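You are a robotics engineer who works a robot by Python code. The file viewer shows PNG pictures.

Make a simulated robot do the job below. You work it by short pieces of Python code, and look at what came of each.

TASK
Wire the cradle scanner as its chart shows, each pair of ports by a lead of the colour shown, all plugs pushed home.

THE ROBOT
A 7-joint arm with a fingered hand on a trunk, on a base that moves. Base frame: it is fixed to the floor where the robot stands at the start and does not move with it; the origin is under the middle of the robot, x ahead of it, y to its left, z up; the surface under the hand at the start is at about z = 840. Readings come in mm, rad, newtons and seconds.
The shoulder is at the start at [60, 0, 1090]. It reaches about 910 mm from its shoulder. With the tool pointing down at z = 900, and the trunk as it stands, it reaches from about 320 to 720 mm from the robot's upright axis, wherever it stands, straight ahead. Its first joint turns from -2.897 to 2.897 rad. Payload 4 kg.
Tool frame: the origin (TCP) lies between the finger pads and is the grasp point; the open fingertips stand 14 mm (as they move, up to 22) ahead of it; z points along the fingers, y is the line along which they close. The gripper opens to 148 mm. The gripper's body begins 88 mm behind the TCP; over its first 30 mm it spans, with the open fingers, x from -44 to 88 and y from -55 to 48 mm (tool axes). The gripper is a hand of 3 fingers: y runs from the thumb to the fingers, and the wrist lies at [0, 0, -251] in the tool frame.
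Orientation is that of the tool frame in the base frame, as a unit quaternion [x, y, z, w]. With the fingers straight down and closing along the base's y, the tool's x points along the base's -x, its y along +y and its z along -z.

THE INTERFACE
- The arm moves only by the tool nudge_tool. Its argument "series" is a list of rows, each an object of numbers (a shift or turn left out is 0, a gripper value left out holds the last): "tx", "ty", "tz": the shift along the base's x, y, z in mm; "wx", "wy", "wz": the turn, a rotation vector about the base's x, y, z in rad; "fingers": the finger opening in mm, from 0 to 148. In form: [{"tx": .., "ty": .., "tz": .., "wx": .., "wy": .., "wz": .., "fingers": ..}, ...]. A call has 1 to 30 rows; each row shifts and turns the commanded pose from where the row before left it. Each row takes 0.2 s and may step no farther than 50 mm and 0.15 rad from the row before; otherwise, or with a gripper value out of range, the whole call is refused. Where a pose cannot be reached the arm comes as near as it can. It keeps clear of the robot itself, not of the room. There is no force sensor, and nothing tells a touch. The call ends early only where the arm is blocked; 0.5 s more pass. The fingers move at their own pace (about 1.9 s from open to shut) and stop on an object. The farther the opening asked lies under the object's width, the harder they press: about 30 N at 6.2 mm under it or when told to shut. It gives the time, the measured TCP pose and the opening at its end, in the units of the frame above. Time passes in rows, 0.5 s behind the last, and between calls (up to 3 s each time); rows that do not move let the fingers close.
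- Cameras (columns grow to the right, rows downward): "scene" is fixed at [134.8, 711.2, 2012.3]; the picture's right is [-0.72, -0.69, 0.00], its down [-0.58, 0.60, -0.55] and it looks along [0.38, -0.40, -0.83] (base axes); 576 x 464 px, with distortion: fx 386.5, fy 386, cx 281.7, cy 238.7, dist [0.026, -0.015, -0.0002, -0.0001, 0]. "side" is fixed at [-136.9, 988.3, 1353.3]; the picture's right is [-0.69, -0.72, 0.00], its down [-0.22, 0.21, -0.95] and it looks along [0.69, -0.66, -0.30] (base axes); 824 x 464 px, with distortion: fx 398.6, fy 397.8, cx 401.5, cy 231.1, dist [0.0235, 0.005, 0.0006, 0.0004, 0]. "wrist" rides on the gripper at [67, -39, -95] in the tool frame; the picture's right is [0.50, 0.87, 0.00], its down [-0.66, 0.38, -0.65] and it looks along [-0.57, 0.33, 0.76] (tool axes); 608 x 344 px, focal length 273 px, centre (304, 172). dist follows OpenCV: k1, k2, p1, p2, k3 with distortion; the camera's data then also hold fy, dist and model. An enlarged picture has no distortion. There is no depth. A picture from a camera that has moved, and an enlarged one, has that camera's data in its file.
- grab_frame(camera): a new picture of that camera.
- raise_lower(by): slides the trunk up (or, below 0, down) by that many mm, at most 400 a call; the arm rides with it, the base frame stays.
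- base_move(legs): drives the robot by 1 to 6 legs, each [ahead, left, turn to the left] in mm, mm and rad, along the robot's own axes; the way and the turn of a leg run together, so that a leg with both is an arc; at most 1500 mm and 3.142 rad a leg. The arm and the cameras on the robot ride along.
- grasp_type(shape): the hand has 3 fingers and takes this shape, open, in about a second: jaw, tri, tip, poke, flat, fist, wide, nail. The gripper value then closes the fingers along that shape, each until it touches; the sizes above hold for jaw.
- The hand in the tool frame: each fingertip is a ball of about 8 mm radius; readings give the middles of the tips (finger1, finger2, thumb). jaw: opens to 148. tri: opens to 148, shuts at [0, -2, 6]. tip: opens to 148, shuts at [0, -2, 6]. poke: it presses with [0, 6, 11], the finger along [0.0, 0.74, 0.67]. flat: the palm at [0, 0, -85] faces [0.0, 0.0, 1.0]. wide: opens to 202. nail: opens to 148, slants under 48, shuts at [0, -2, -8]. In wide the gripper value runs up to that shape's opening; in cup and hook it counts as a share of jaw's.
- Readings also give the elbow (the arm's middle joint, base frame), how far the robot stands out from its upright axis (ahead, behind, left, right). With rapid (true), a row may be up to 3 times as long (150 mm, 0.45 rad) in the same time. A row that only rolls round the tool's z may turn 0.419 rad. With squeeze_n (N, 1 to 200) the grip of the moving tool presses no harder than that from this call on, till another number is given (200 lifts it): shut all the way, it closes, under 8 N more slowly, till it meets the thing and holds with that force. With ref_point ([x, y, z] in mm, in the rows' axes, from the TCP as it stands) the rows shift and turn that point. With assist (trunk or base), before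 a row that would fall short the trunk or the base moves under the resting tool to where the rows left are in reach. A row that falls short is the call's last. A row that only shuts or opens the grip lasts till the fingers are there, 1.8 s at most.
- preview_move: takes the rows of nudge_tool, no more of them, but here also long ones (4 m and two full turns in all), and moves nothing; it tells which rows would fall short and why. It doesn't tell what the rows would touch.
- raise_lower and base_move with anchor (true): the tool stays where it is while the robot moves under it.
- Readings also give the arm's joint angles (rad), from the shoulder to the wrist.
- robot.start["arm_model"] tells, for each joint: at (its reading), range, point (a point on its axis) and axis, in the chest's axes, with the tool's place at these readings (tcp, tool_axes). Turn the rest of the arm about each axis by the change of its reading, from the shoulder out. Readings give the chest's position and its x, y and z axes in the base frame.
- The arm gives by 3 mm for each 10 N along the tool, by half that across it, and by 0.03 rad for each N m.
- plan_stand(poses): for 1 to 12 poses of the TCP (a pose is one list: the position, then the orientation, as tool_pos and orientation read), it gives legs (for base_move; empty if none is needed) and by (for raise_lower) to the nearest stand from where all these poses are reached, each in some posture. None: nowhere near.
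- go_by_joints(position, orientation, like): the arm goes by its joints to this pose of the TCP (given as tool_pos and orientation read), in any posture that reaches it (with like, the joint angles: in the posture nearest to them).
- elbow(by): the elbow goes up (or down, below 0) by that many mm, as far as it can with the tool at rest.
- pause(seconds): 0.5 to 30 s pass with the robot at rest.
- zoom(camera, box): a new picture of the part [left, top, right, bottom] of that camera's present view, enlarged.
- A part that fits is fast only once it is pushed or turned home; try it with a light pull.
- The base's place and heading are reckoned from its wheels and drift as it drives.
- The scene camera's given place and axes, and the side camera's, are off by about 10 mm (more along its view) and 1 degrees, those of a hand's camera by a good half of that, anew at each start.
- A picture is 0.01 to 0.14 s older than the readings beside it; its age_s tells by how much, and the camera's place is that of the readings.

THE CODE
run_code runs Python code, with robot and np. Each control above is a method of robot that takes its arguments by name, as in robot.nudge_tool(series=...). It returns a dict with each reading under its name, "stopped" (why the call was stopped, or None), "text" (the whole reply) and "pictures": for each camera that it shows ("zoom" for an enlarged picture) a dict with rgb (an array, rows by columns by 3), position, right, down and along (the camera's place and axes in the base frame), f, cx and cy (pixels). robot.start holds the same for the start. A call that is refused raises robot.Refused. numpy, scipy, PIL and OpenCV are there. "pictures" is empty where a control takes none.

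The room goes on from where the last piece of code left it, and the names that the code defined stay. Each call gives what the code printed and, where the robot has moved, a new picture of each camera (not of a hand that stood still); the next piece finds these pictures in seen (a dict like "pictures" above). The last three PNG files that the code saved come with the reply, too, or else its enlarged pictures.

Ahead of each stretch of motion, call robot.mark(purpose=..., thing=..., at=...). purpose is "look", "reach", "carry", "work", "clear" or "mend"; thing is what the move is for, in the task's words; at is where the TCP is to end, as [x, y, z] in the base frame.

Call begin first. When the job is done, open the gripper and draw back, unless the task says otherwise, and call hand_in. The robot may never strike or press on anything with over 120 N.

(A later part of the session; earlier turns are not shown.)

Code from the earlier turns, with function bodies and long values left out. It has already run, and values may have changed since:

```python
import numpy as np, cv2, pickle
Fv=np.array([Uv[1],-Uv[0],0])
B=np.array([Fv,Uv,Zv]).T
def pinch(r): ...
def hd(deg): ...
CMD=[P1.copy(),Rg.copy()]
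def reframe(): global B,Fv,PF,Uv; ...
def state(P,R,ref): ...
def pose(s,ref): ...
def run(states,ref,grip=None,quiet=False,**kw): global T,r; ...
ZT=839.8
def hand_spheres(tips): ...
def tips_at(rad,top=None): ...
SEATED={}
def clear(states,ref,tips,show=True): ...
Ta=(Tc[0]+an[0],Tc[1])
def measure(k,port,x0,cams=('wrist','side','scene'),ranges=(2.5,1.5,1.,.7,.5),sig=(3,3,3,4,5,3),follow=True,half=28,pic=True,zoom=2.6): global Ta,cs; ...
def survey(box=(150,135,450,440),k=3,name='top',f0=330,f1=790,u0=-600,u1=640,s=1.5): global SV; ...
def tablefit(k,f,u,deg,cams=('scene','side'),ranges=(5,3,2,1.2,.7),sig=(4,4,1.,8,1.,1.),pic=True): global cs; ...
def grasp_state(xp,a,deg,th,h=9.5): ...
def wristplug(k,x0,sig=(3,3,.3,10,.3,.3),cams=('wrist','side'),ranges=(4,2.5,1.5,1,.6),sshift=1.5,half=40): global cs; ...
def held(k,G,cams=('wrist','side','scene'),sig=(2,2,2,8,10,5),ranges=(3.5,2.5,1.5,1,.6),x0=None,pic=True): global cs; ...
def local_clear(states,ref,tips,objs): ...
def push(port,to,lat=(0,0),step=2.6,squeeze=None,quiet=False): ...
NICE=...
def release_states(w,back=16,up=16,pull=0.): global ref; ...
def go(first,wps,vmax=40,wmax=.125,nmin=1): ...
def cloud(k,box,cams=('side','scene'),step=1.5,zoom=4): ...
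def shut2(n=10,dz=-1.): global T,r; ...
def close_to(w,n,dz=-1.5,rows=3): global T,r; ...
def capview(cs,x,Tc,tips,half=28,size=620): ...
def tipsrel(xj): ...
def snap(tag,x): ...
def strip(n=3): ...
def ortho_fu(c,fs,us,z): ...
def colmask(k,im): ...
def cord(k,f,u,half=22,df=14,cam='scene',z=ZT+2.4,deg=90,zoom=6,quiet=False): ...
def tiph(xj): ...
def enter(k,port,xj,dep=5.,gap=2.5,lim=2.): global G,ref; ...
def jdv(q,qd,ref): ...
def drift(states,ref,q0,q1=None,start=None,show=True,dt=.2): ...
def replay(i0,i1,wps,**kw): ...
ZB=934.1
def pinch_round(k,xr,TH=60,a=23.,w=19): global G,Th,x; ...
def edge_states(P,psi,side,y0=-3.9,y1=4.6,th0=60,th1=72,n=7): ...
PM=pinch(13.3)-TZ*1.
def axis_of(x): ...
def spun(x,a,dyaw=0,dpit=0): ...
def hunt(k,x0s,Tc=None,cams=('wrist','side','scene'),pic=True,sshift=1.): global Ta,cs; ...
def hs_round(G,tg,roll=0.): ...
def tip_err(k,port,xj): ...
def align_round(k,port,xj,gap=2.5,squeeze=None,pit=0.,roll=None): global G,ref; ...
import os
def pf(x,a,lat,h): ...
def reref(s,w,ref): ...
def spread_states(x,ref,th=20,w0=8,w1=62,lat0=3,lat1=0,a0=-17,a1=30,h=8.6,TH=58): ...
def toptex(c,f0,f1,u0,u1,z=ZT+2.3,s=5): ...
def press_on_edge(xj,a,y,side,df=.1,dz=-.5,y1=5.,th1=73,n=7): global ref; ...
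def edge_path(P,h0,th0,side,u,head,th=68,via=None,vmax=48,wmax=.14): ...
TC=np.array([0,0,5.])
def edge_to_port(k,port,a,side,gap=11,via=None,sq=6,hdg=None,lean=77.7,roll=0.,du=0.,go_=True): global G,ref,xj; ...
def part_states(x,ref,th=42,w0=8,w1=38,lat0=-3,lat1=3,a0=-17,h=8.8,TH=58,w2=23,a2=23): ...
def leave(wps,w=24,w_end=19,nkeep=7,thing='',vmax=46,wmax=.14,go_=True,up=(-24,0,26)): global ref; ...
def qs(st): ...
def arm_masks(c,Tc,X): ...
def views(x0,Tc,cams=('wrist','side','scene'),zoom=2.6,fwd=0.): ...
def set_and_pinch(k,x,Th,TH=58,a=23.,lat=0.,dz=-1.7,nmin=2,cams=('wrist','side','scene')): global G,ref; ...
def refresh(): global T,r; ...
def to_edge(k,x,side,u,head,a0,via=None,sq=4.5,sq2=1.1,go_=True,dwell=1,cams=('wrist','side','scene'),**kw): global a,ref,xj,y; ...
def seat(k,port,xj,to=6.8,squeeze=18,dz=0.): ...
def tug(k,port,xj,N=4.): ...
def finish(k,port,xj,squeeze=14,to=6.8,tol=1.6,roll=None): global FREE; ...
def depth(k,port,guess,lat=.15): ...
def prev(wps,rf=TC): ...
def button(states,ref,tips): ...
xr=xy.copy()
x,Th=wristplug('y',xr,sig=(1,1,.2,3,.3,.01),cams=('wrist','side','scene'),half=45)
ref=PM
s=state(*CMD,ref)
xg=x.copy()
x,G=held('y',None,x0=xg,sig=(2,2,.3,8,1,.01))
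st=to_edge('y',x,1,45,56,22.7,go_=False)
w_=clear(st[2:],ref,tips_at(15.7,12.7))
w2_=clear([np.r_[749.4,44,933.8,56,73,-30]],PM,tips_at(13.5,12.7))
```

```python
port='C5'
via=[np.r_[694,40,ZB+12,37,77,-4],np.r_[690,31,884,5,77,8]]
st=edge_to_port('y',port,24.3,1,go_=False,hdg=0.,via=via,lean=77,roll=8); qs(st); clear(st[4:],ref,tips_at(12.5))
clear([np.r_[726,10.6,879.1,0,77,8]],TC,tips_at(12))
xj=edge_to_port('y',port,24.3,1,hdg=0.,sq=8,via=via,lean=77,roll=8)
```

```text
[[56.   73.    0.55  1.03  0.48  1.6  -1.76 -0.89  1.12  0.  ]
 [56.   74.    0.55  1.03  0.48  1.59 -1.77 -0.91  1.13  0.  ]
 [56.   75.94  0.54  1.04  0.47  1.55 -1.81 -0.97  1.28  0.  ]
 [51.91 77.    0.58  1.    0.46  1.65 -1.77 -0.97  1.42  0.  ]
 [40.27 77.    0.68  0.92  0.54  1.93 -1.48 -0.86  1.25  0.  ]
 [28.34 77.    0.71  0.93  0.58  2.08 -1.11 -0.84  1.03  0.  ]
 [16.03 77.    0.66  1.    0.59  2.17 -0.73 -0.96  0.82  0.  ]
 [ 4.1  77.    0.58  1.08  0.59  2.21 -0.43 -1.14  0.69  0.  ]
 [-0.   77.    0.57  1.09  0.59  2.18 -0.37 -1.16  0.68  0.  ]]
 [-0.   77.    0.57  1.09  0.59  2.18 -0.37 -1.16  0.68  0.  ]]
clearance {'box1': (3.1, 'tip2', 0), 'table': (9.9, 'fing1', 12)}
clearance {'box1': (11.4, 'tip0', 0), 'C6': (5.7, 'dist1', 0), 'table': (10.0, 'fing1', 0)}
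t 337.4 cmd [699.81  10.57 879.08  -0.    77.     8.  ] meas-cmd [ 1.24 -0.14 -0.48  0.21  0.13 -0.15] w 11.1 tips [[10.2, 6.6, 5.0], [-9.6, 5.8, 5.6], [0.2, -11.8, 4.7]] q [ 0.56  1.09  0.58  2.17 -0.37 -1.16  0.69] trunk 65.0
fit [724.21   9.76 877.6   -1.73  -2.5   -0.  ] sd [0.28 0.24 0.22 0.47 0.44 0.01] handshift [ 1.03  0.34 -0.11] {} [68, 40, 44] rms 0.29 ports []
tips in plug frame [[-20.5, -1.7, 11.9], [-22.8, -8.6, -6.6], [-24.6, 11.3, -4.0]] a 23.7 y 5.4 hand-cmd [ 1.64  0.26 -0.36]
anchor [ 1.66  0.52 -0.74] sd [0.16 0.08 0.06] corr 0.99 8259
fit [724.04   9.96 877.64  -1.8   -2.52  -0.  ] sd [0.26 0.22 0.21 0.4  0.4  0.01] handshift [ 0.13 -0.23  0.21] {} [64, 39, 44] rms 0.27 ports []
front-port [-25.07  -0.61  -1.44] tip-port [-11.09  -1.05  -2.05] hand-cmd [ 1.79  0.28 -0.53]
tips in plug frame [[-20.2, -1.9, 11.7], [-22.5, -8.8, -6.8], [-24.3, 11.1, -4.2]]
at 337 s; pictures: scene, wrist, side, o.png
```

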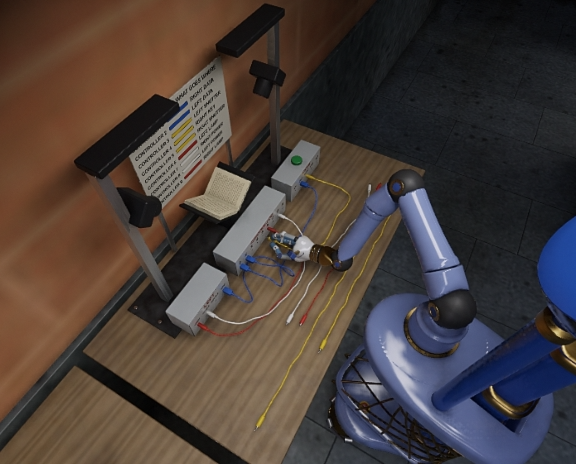

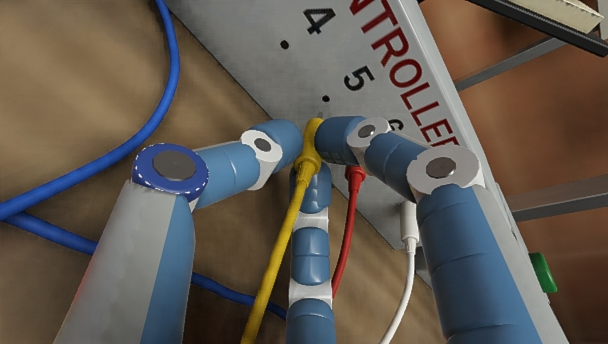

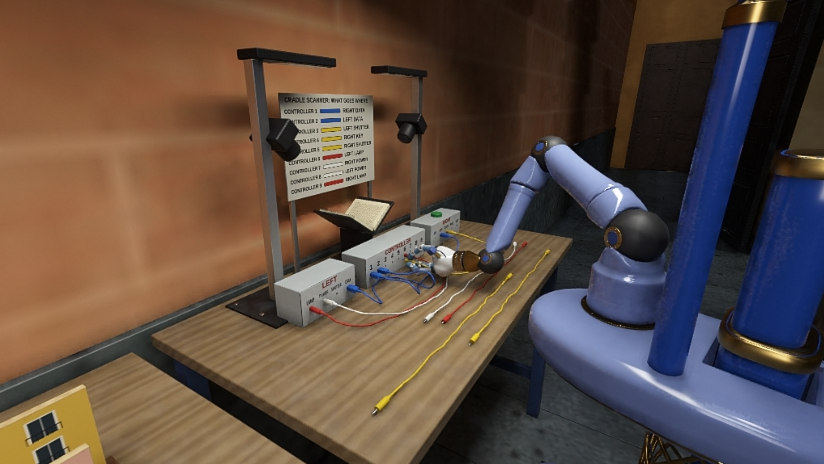

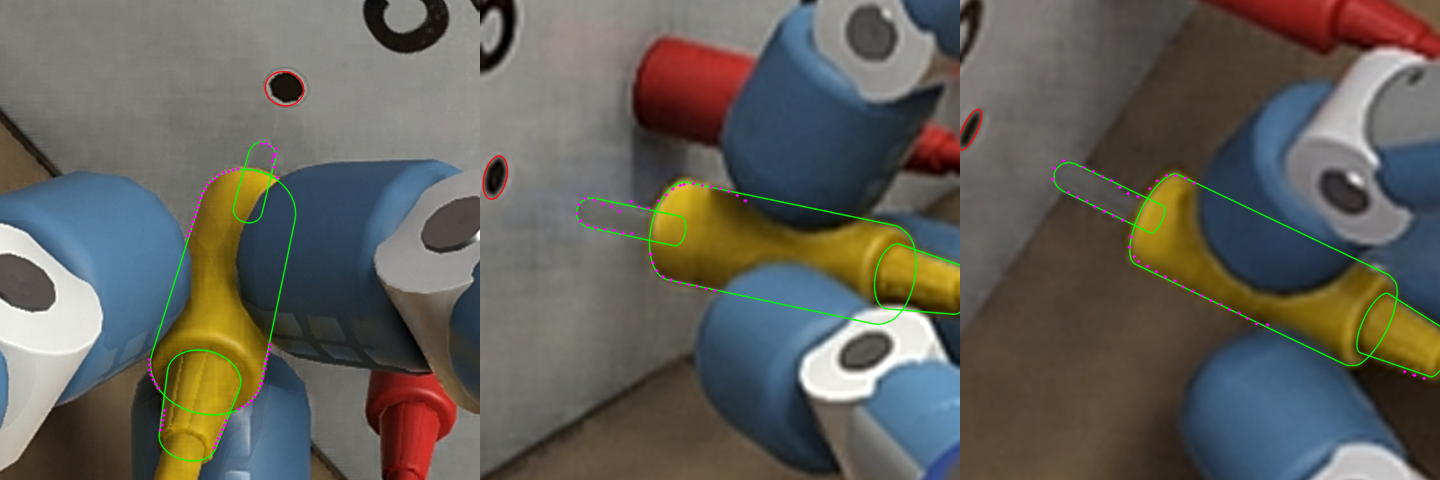

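```python
xb=xj.copy(); xb[1]+=.5; xb[2]-=.7
xj=align_round('y',port,xb,squeeze=15,gap=2.2); FREE=(Ta[0]-CMD[0])@Fv; print(FREE)
```

```text
t 338.4 cmd [732.91  10.57 879.08   2.16  79.54   8.  ] meas-cmd [ 1.78  0.09  1.17  0.1  -0.17 -0.22] w 10.4 tips [[9.5, 5.6, 5.1], [-9.6, 5.8, 5.6], [0.3, -11.4, 5.1]] q [ 0.56  1.11  0.57  2.13 -0.44 -1.16  0.71] trunk 65.0
anchor [1.14 0.21 0.31] sd [0.18 0.08 0.06] corr 0.99 6744
fit [732.34   9.44 880.13   0.52  -0.74   0.  ] sd [0.26 0.22 0.19 0.38 0.39 0.01] handshift [-0.04 -0.39  0.06] {} [64, 40, 45] rms 0.27 ports []
front-port [-16.78  -1.12   1.05] tip-port [-2.78 -1.    0.87] hand-cmd [ 1.1  -0.18  0.38]
tips in plug frame [[-20.6, -1.0, 10.8], [-22.7, -8.5, -6.6], [-23.8, 11.1, -3.9]]
1.0992085409156807
at 338 s; pictures: scene, wrist, side, o.png
```

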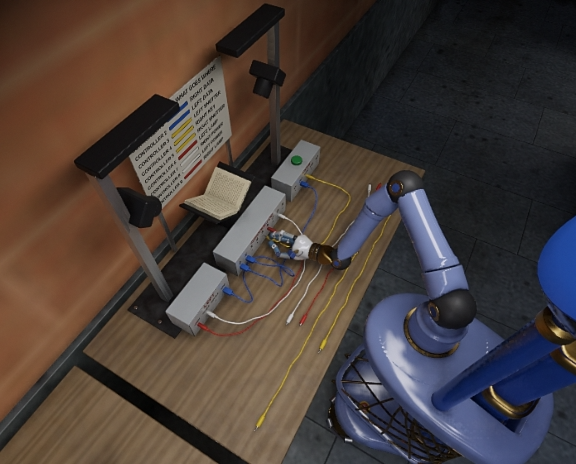

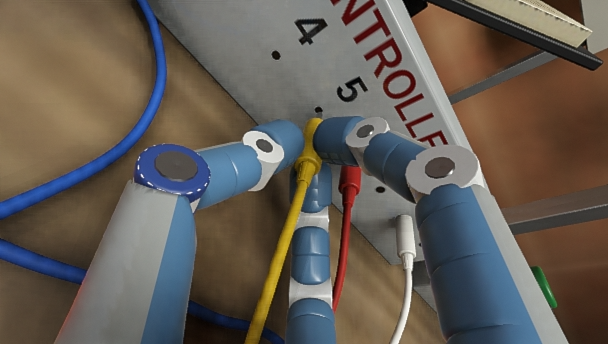

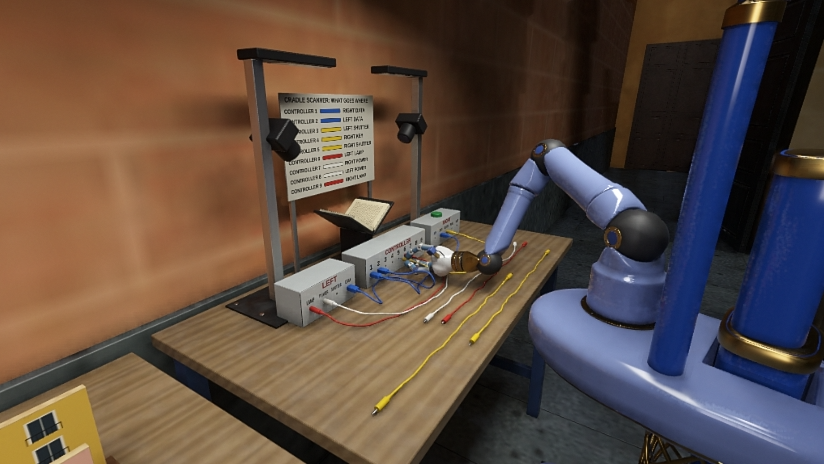

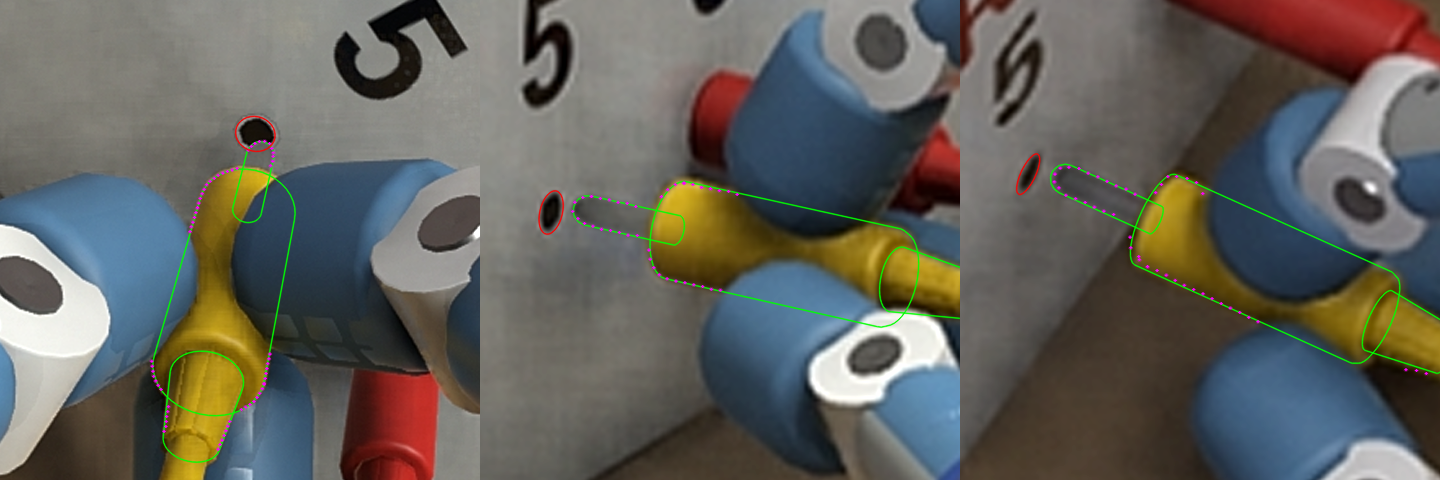

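```python
lib='''
def seat_y(port,xj,to=8.3):
    e=tip_err('y',port,xj); lat=-e[1:]
    robot.mark(purpose='work',thing='yellow plug into %s'%NICE[port],at=list(CMD[0]+Fv*(to-e[0]+14)))
    s=state(*CMD,ref); L=np.array([0,lat[0],lat[1],0,0,0]); d=PF[port][0]-8.5-s[0]; d0=max(-e[0]-1.6,0)
    run([s+L+[d0*.6,0,0,0,0,0],s+L+[d0+.6,0,0,0,0,0]]+[s+L+[v,0,0,0,0,0] for v in np.linspace(d0+.6,d,4)[1:]],ref)
    x_=measure('y',port,np.r_[PF[port]-[10,0,0],0,0,0],follow=False,sig=(3,.6,.6,3,3,.01)); tipsrel(x_); os.replace('o.png','o1.png')
    e=tip_err('y',port,x_)
    if e[0]<2.2 or np.abs(e[1:]).max()>1.: print('not in'); return x_
    push(port,to,squeeze=20,step=3.2); x_=depth('y',port,.3); tipsrel(x_); os.replace('o.png','o2.png')
    if x_[0]-PF[port][0]>-.25: x_=tug('y',port,x_,N=4.)
    return x_
'''
open('lib35.py','w').write(lib); exec(lib,globals())
xj=seat_y(port,xj)
```

```text
t 339.9 cmd [740.61  10.44 879.26   2.16  79.54   8.  ] meas-cmd [ 0.83 -0.39  0.05  0.17 -0.17 -0.13] w 9.9 tips [[9.5, 5.6, 5.1], [-9.6, 5.8, 5.6], [0.3, -11.4, 5.1]] q [ 0.55  1.12  0.57  2.1  -0.43 -1.15  0.71] trunk 65.0
anchor [-0.47  0.18 -0.47] sd [0.19 0.09 0.06] corr 0.99 5995
fit [739.38  10.67 879.11   0.19   0.58   0.  ] sd [0.26 0.21 0.2  0.55 0.67 0.01] handshift [ 0.05 -0.08  0.05] {} [54, 29, 41] rms 0.21 ports []
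front-port [-9.74  0.11  0.03] tip-port [4.26 0.15 0.17] hand-cmd [ 0.4   0.1  -0.42]
tips in plug frame [[-19.8, -1.1, 10.6], [-22.2, -8.6, -6.8], [-23.4, 11.0, -4.0]]
t 341.3 cmd [757.41  10.44 879.26   2.16  79.54   8.  ] meas-cmd [-5.13 -1.57 -0.88  0.   -0.23 -0.15] w 10.0 tips [[9.9, 3.5, 4.8], [-7.9, 6.7, 4.1], [0.3, -11.4, 5.1]] q [ 0.54  1.13  0.58  2.06 -0.42 -1.12  0.72] trunk 65.0
anchor [-0.22  0.01  0.1 ] sd [0.18 0.09 0.06] corr 0.99 4406
fit [749.56  10.58 879.13   0.5    0.66   0.  ] sd [0.25 0.12 0.13 0.58 0.75 0.01] handshift [-0.07 -0.09 -0.14] {} [57, 18, 29] rms 0.25 ports []
front-port [0.45 0.01 0.06] tip-port [14.45  0.13  0.22] hand-cmd [-5.41 -0.08 -0.04]
tips in plug frame [[-19.5, 1.0, 10.6], [-22.6, -8.8, -4.2], [-22.5, 11.1, -3.6]]
t 342.3 cmd [748.8   10.44 879.26   2.16  79.54   8.  ] meas-cmd [ 1.01 -0.35 -0.14  0.02 -0.14 -0.15] w 9.8 tips [[9.4, 4.1, 5.0], [-7.6, 5.4, 4.5], [0.3, -11.4, 5.1]] q [ 0.54  1.12  0.58  2.08 -0.43 -1.12  0.72] trunk 65.0
anchor [ 1.16 -0.03  0.22] sd [0.18 0.09 0.06] corr 0.99 4827
fit [749.5   10.56 879.15   0.63   0.44   0.  ] sd [0.26 0.12 0.12 0.57 0.72 0.01] handshift [-0.1  -0.17 -0.11] {} [53, 20, 27] rms 0.23 ports []
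front-port [ 0.39 -0.01  0.07] tip-port [14.39  0.15  0.18] hand-cmd [ 2.07 -0.21  0.11]
tips in plug frame [[-20.4, 0.2, 10.5], [-23.4, -7.5, -4.4], [-23.6, 11.0, -3.5]]
pull N 3.3
at 342 s; pictures: scene, wrist, side, o1.png, o2.png, o.png
```

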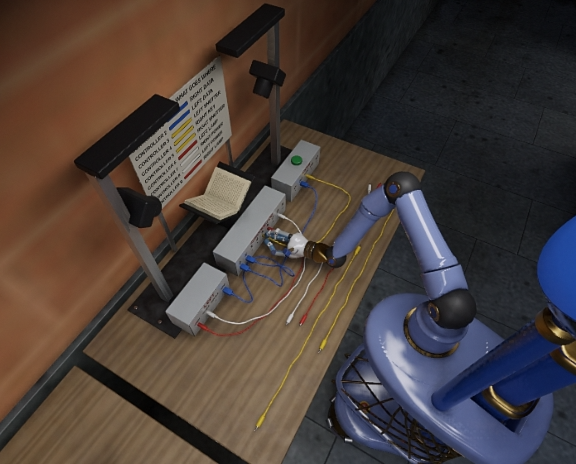

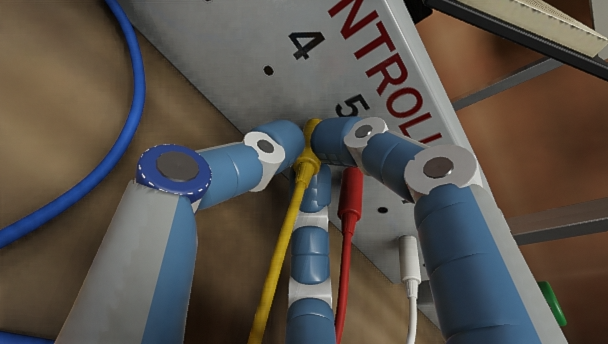

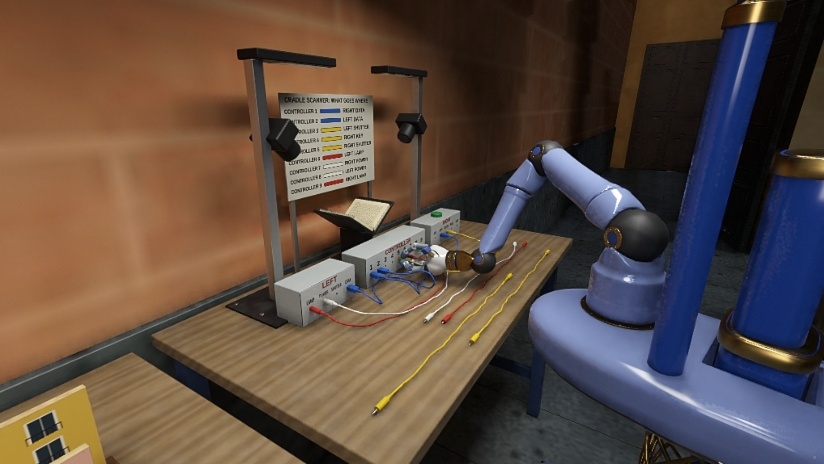

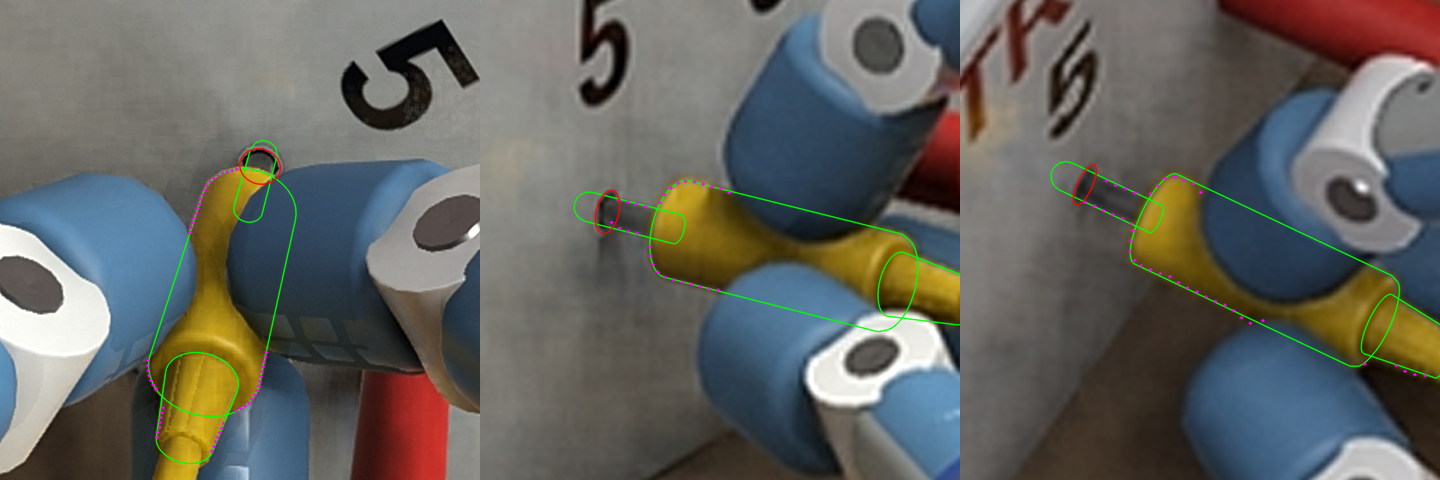

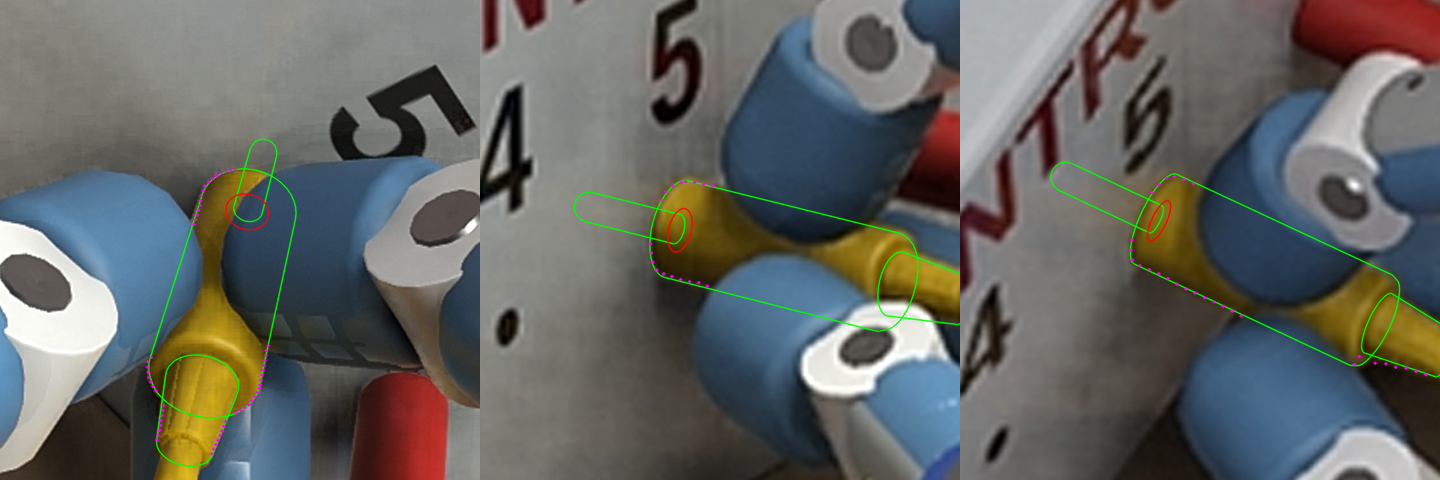

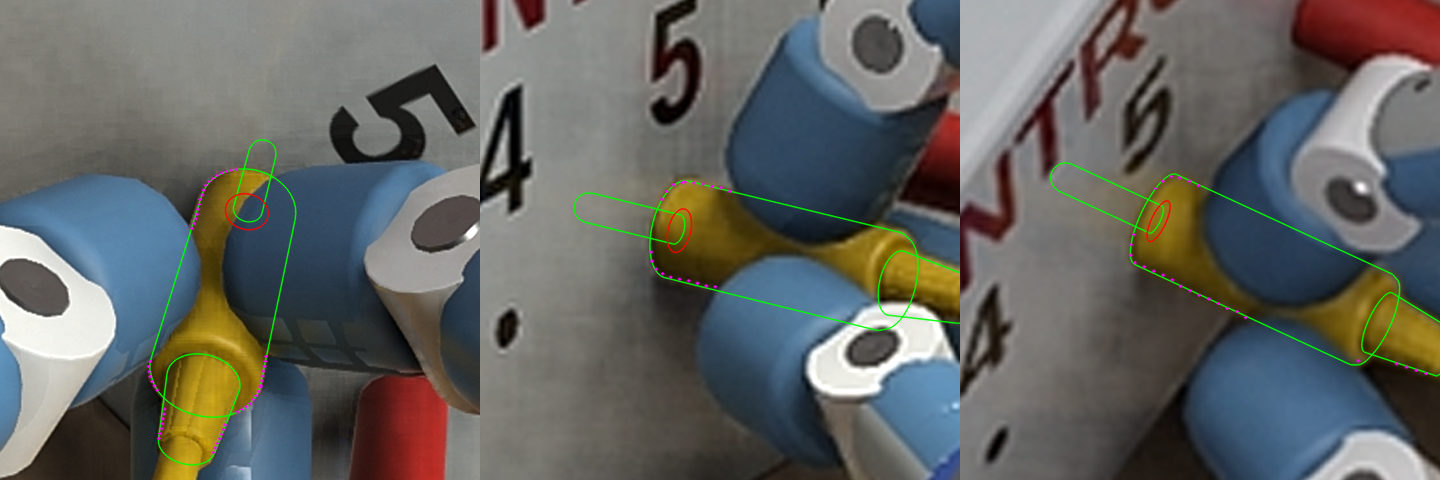

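```python
SEATED['C5']='y'
survey(); xw=tablefit('w',518,243,90)
```

```text
fit [517.9  244.11 845.88  89.87   0.04   0.42] sd [0.16 0.32 0.24 0.4  0.54 1.  ] handshift [0. 0. 0.] {} [80, 83] rms 0.37 ports []
at 342 s; pictures: top.png, o.png
```

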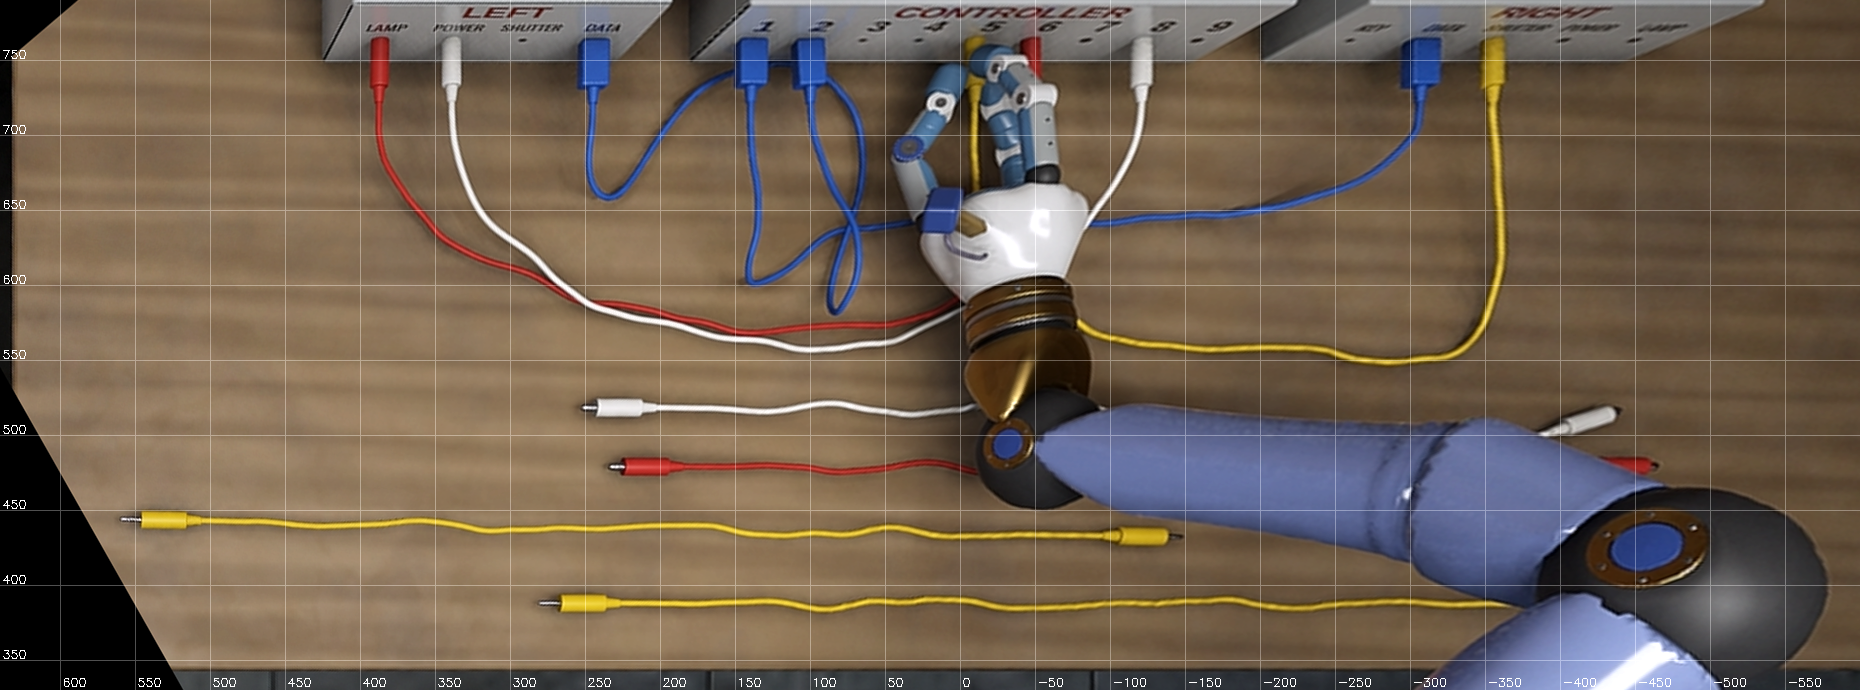

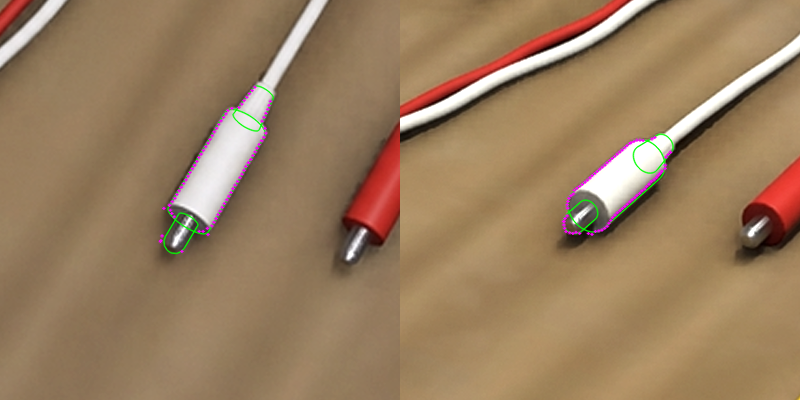

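```python
k='w'
xw=tablefit('w',515,-436,-74,cams=('scene',)); os.replace('o.png','o1.png')
xr2=tablefit('r',479,-458,-90,cams=('scene',))
xr=xw.copy(); xr[2]=ZT+5.8; xr[4:]=0
for th in (34,40):
    gs=grasp_state(xr,22,xr[3],th,8.2)
    wps=[np.r_[650,-10,965,-12,70,0],np.r_[560,-230,945,-52,58,0],gs+[0,14,40,3,4,0],gs+[0,0,13,0,0,0]]
    st=leave(wps,go_=False,up=(-22,8,26)); print(len(st)); qs(st+[gs,gs+[20,0,0,-6,55-th,0]]); clear(st[3:],ref,tips_at(19))
    local_clear([gs],ref,tips_at(17.5),[('R','r',xr2),('W','w',xr)])
    P,R=pose(gs,ref); print([(n,np.round(B.T@(P+R@c_)-[0,0,ZT]).tolist()) for c_,rr,n in hand_spheres(tips_at(17.5)) if n in('tip1','dist1','fing1')][:5])
```

```text
fit [ 513.8  -430.28  845.16  -71.97   -0.13   -0.07] sd [0.3  1.   0.97 0.62 0.94 1.  ] handshift [0. 0. 0.] {} [56] rms 0.20 ports []
fit [ 479.   -454.13  845.35  -89.93    0.06   -0.  ] sd [0.27 1.03 0.97 0.99 0.98 1.  ] handshift [0. 0. 0.] {} [32] rms 0.18 ports []
19
[[  2.16  79.54   0.54   1.13   0.58   2.08  -0.43  -1.13   0.72   0.  ]
 [  2.02  76.05   0.58   0.98   0.62   2.22  -0.35  -1.08   0.72   0.  ]
 [-15.89  68.68   0.54   0.59   0.68   2.45   0.25  -1.05   0.62   0.  ]
 [-37.51  63.28   0.59   0.52   0.62   2.42   0.56  -0.98   0.6    0.  ]
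 [-54.84  55.95   0.7    0.53   0.49   2.25   0.78  -0.77   0.48   0.  ]
 [-65.75  42.51   0.72   0.63   0.25   1.92   1.27  -0.39  -0.     0.  ]
 [-71.97  34.     0.76   0.8    0.25   1.66   1.85  -0.4   -0.56   0.  ]
 [-77.97  55.     0.48   0.89   0.04   1.78   1.03  -0.66   0.53   0.  ]]
clearance {'C5': (16.5, 'tip1', 0), 'table': (12.8, 'tip1', 15)}
near {'R': (5.1, 'tip1', 0), 'W': (1.9, 'tip2', 0)}
[('tip1', [493.0, -414.0, 8.0]), ('dist1', [483.0, -409.0, 11.0]), ('dist1', [474.0, -405.0, 14.0]), ('fing1', [467.0, -398.0, 22.0]), ('fing1', [460.0, -392.0, 30.0])]
19
[[  2.16  79.54   0.54   1.13   0.58   2.08  -0.43  -1.13   0.72   0.  ]
 [  2.02  76.06   0.58   0.98   0.62   2.22  -0.35  -1.08   0.72   0.  ]
 [-15.81  68.68   0.54   0.59   0.68   2.45   0.25  -1.05   0.62   0.  ]
 [-37.33  63.02   0.59   0.52   0.62   2.42   0.56  -0.97   0.6    0.  ]
 [-54.71  56.46   0.7    0.53   0.5    2.26   0.76  -0.78   0.49   0.  ]
 [-65.65  47.56   0.77   0.64   0.33   1.98   0.99  -0.51   0.24   0.  ]
 [-71.97  40.     0.72   0.79   0.2    1.75   1.43  -0.4   -0.11   0.  ]
 [-77.97  55.     0.62   0.9    0.22   1.78   1.01  -0.76   0.44   0.  ]]
clearance {'C5': (16.4, 'tip1', 0), 'table': (12.7, 'tip1', 15)}
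near {'R': (5.1, 'tip1', 0), 'W': (1.9, 'tip2', 0)}
[('tip1', [493.0, -414.0, 8.0]), ('dist1', [483.0, -409.0, 10.0]), ('dist1', [474.0, -404.0, 13.0]), ('fing1', [467.0, -397.0, 20.0]), ('fing1', [460.0, -390.0, 26.0])]
at 342 s; pictures: o1.png, o.png
```

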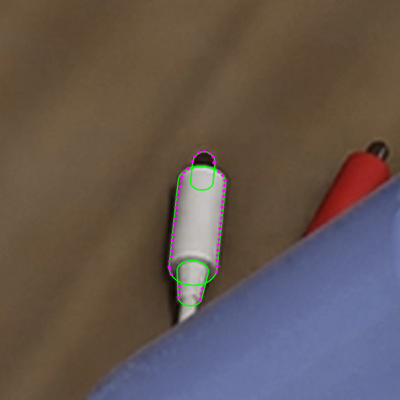

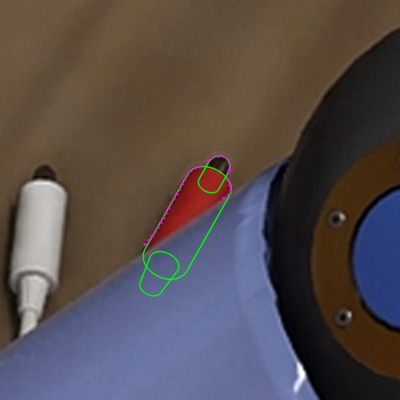

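```python
gs=grasp_state(xr,22,xr[3],46,11.)
wps=[np.r_[650,-10,965,-12,70,0],np.r_[560,-230,945,-52,58,0],gs+[0,14,38,3,3,0],gs+[0,0,11,0,0,0]]
st=leave(wps,up=(-22,8,26),thing='white plug',nkeep=7)
x,Th=wristplug('w',xr,sig=(1,1.5,.2,3,.3,.01),cams=('wrist','side','scene'),half=55)
survey()
```

```text
t 347.4 cmd [ 506.99 -409.36  861.8   -71.97   46.      0.  ] meas-cmd [ 1.73 -0.84  1.34 -0.07  0.02 -0.1 ] w 18.4 tips [[15.3, 8.5, 6.1], [-15.6, 8.8, 5.4], [0.2, -17.5, 6.0]] q [ 0.73  0.79  0.25  1.82  1.1  -0.51  0.2 ] trunk 65.0
fit [ 513.76 -430.19  845.56  -72.15   -0.02    0.  ] sd [0.27 0.73 0.18 0.25 0.28 0.01] handshift [-0.2   0.88 -1.14] {} [104, 37, 0] rms 0.25 ports []
hand-cmd [ 0.67  0.46 -0.47] tips in plug frame [[-3.8, 1.1, 34.6], [-22.8, -14.7, 15.9], [-22.0, 16.0, 15.9]]
at 347 s; pictures: scene, wrist, side, o.png, top.png
```

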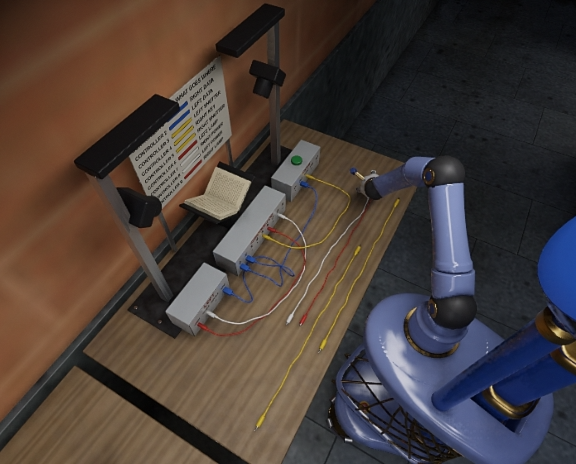

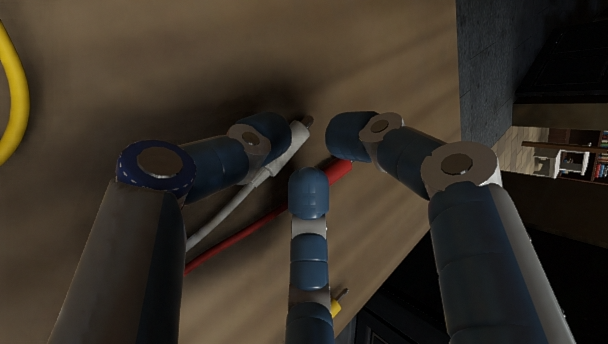

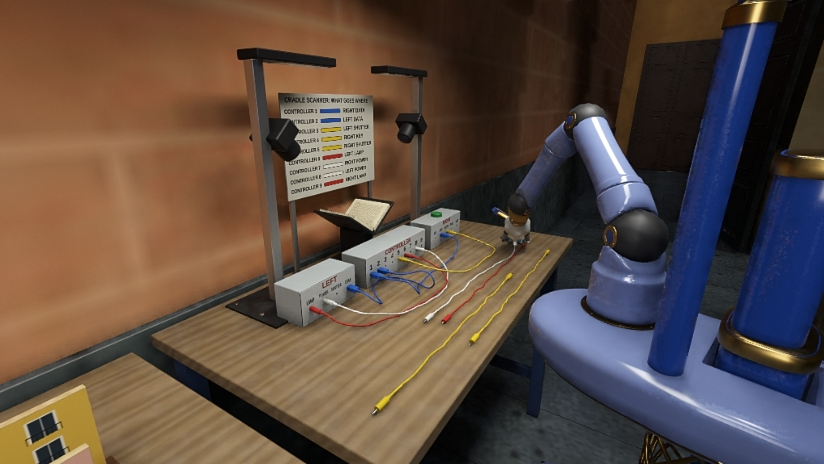

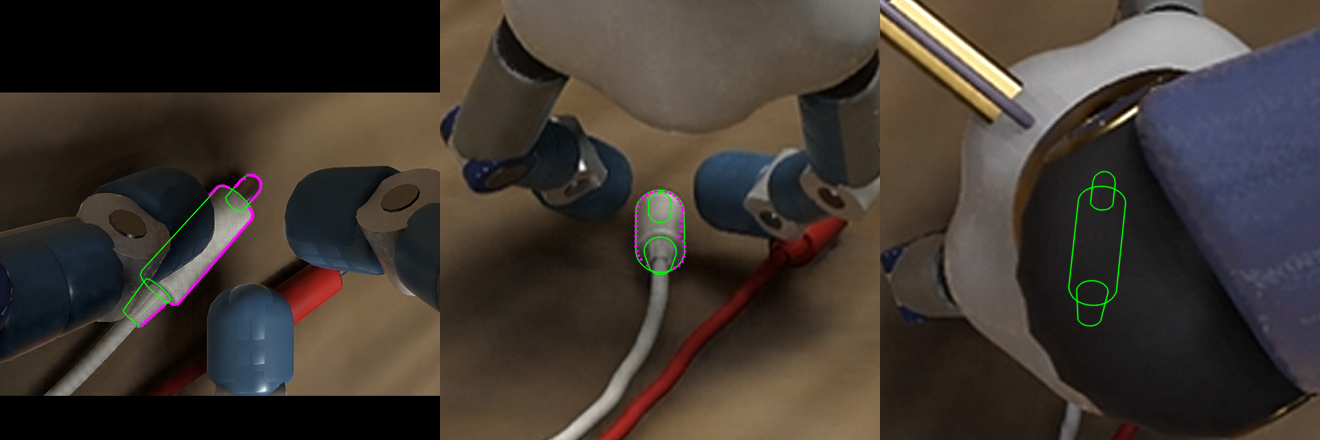

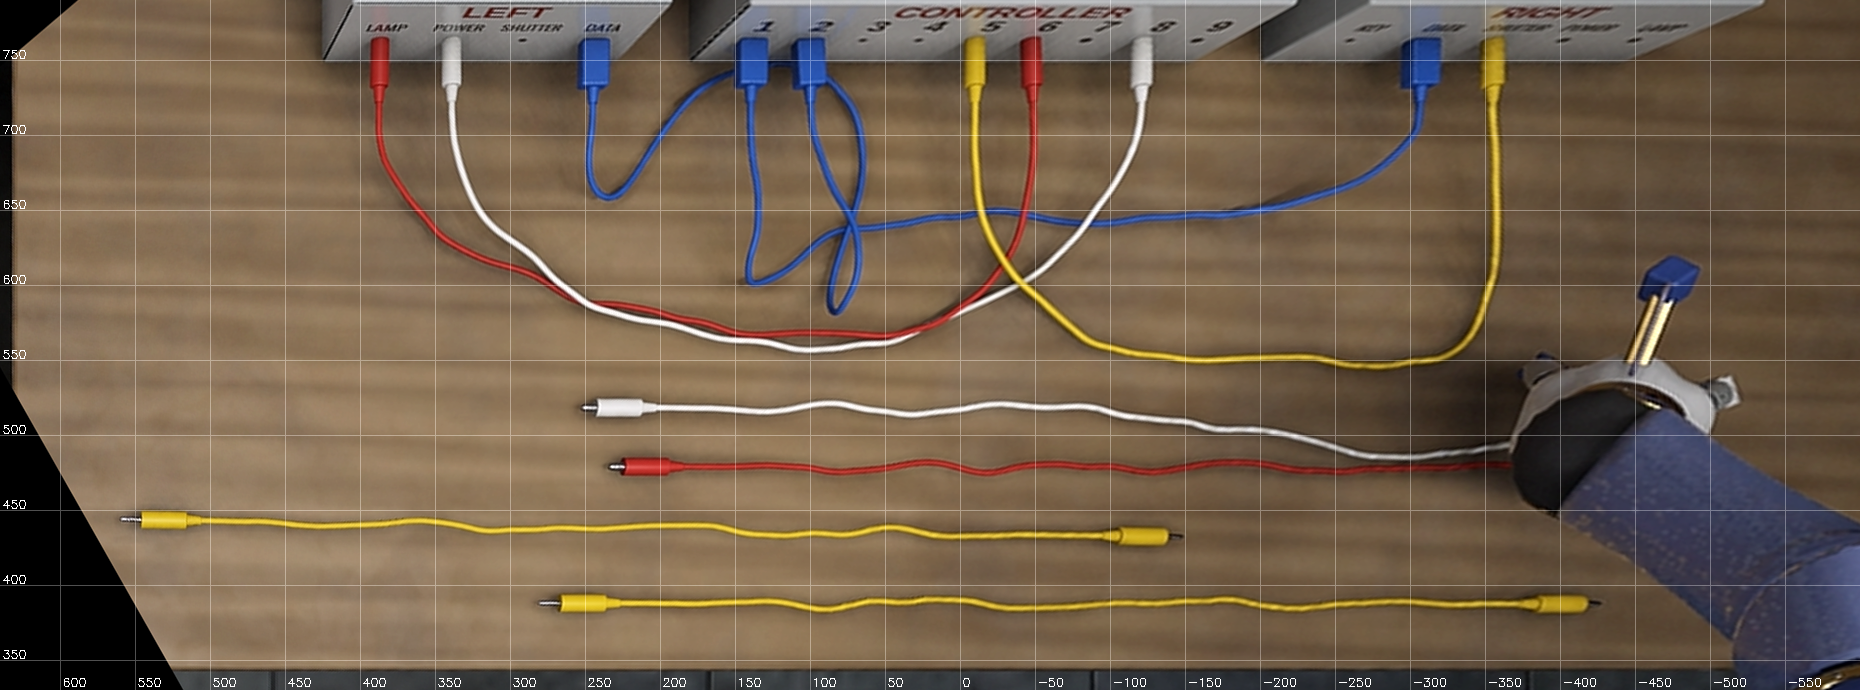

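```python
ref=pinch(17.5); off=np.r_[B.T@(Th[0]-CMD[0]),0,0,0]*.8; xg=x.copy(); xg[4:]=0
gs=grasp_state(xg,21.5,xg[3],46,11.)-off; l_=np.r_[B.T@hd(xg[3]+90),0,0,0]
st=[gs+[0,0,5,0,0,0],gs+[0,0,.8,0,0,0],gs+l_*3,gs+l_*9+[0,0,-.3,1,1,0],gs+l_*16+[0,0,-1,3,4,0],gs+l_*21+[0,0,-1.3,4.5,7,0],gs+l_*21.5+[0,0,-1.3,5,8,0]]
robot.mark(purpose='reach',thing='white plug, slid clear of the red cord',at=list(pose(st[-1],ref)[0]))
run(st,ref)
x0=xg.copy(); P=xg[:3]-21.5*axis_of(xg)+l_[:3]*20; x0[3]+=5; x0[:3]=P+21.5*axis_of(x0)
xj,a,y,n=hunt('w',[spun(x0,21.5,dy,0) for dy in (-10,-3,4,11)],cams=('wrist','side'),pic=False)
xg=xj.copy(); xg[2]=ZT+5.8; xg[4:]=0
x,Th=wristplug('w',xg,sig=(1.5,1.5,.2,4,.3,.01),cams=('wrist','side'),half=50)
```

```text
t 349.2 cmd [ 527.1  -403.5   849.87  -67.15   54.      0.  ] meas-cmd [ 1.86 -2.86  0.72  0.22 -0.01 -0.09] w 18.2 tips [[15.3, 8.5, 6.1], [-15.6, 8.8, 5.4], [0.2, -17.5, 6.0]] q [ 0.76  0.87  0.31  1.86  0.73 -0.69  0.46] trunk 65.0
fit [ 533.79 -424.28  845.77  -69.28   -1.76   -0.  ] sd [0.49 0.95 0.64 0.53 0.75 0.01] handshift [-0.52  0.24 -1.06] {} [130, 11] rms 0.27 ports []
tips in plug frame [[-5.8, 2.0, 24.4], [-20.7, -14.4, 2.9], [-21.2, 16.3, 2.9]] a 20.9 y -2.9 hand-cmd [ 0.42 -1.19 -0.7 ]
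fit [ 534.23 -424.51  845.64  -68.24   -0.19   -0.  ] sd [0.44 0.87 0.19 0.26 0.28 0.01] handshift [-0.08  0.04 -1.2 ] {} [133, 11] rms 0.31 ports []
hand-cmd [ 0.85 -1.38 -0.84] tips in plug frame [[-5.1, 2.1, 24.6], [-20.9, -14.0, 3.4], [-20.8, 16.7, 3.4]]
at 349 s; pictures: scene, wrist, side, o.png
```

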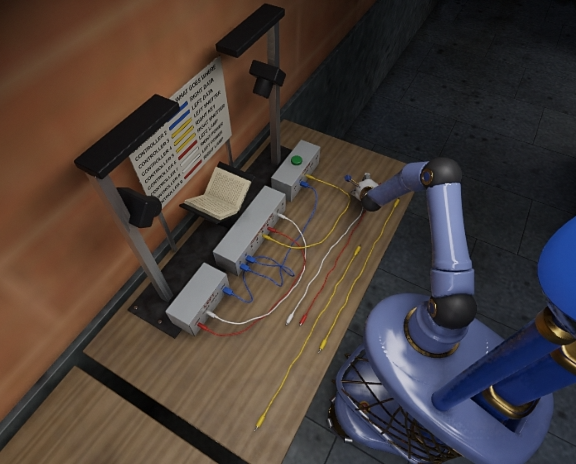

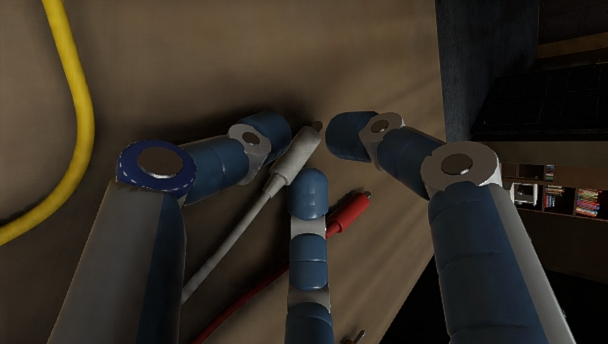

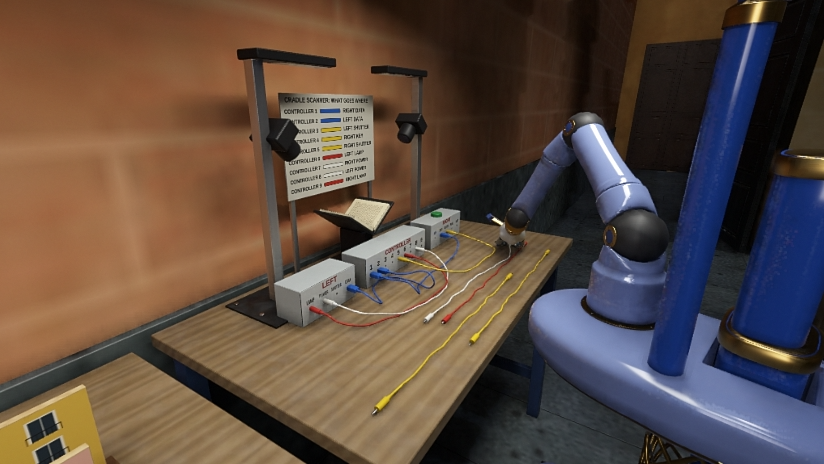

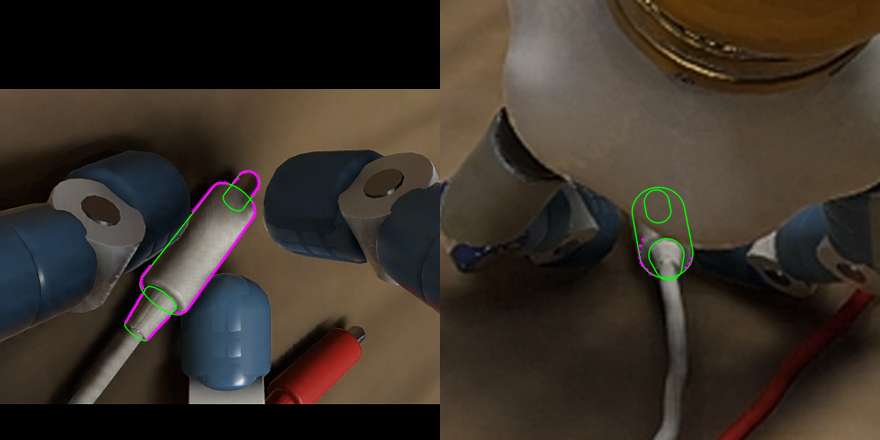

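```python
x=set_and_pinch('w',x,Th,TH=56,a=22.5,dz=-2.,cams=('wrist',))
st=to_edge('w',x,-1,-420,-55,22.5,go_=False,th=70); print(np.round(st,0)); qs(st+[np.r_[749,-420,939,-55,73,30]]); w_=clear(st[2:],ref,tips_at(15.7,12.7)); b1=button(st,ref,tips_at(15.7,12.7))
b2=button([np.r_[751,-418,934.3,-55,73,30]],PM,tips_at(13,12.7)); clear([np.r_[751,-418,934.3,-55,73,30]],PM,tips_at(13,12.7))
```

```text
t 350.3 cmd [ 525.21 -402.51  845.87  -68.24   56.      0.  ] meas-cmd [ 1.57 -1.1   1.12  0.07  0.26 -0.2 ] w 14.3 tips [[10.4, 6.7, 3.5], [-12.3, 7.9, 4.4], [0.1, -12.9, 4.4]] q [ 0.74  0.89  0.31  1.88  0.71 -0.77  0.5 ] trunk 65.0
fit [ 535.03 -424.29  845.85  -68.22   -1.29    0.  ] sd [0.14 0.44 0.39 0.64 0.83 0.01] handshift [-0. -0. -0.] {} [91] rms 0.26 ports []
change [ 0.8   0.22  0.25  0.03 -1.29  0.  ] tips in plug frame [[-13.8, -1.1, 19.2], [-23.3, -13.5, 2.7], [-23.1, 10.7, 2.9]]
[[ 526. -403.  845.  -68.   56.    0.]
 [ 533. -403.  857.  -68.   58.    0.]
 [ 555. -405.  880.  -66.   61.    0.]
 [ 594. -408.  905.  -64.   64.    1.]
 [ 636. -411.  926.  -61.   67.    4.]
 [ 680. -415.  942.  -59.   69.    7.]
 [ 718. -418.  949.  -57.   70.   10.]
 [ 742. -419.  947.  -55.   70.   13.]
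 [ 749. -420.  945.  -55.   70.   14.]]
[[-68.24  56.     0.75   0.89   0.31   1.88   0.7   -0.77   0.52   0.  ]
 [-67.67  57.73   0.74   0.88   0.32   1.89   0.69  -0.79   0.52   0.  ]
 [-66.11  61.14   0.72   0.87   0.32   1.86   0.67  -0.81   0.51   0.  ]
 [-63.66  64.49   0.69   0.88   0.34   1.79   0.66  -0.81   0.5    0.  ]
 [-61.22  67.12   0.67   0.9    0.36   1.68   0.65  -0.78   0.49   0.  ]
 [-58.75  69.14   0.64   0.95   0.38   1.56   0.63  -0.73   0.48   0.  ]
 [-56.64  70.     0.62   1.     0.4    1.42   0.63  -0.66   0.48   0.  ]
 [-55.39  70.     0.61   1.06   0.41   1.32   0.62  -0.62   0.49   0.  ]
 [-55.    70.     0.61   1.08   0.42   1.29   0.61  -0.6    0.5    0.  ]
 [-55.    73.     0.74   1.15   0.58   1.34   0.33  -0.69   0.84   0.  ]]
 [-55.    73.     0.74   1.15   0.58   1.34   0.33  -0.69   0.84   0.  ]]
clearance {'box2': (6.5, 'tip1', 6)}
button (19.0, 'fing2', 8)
button (18.0, 'fing2', 0)
clearance {'box2': (-2.6, 'tip1', 0)}
at 350 s; pictures: scene, wrist, side, o.png
```

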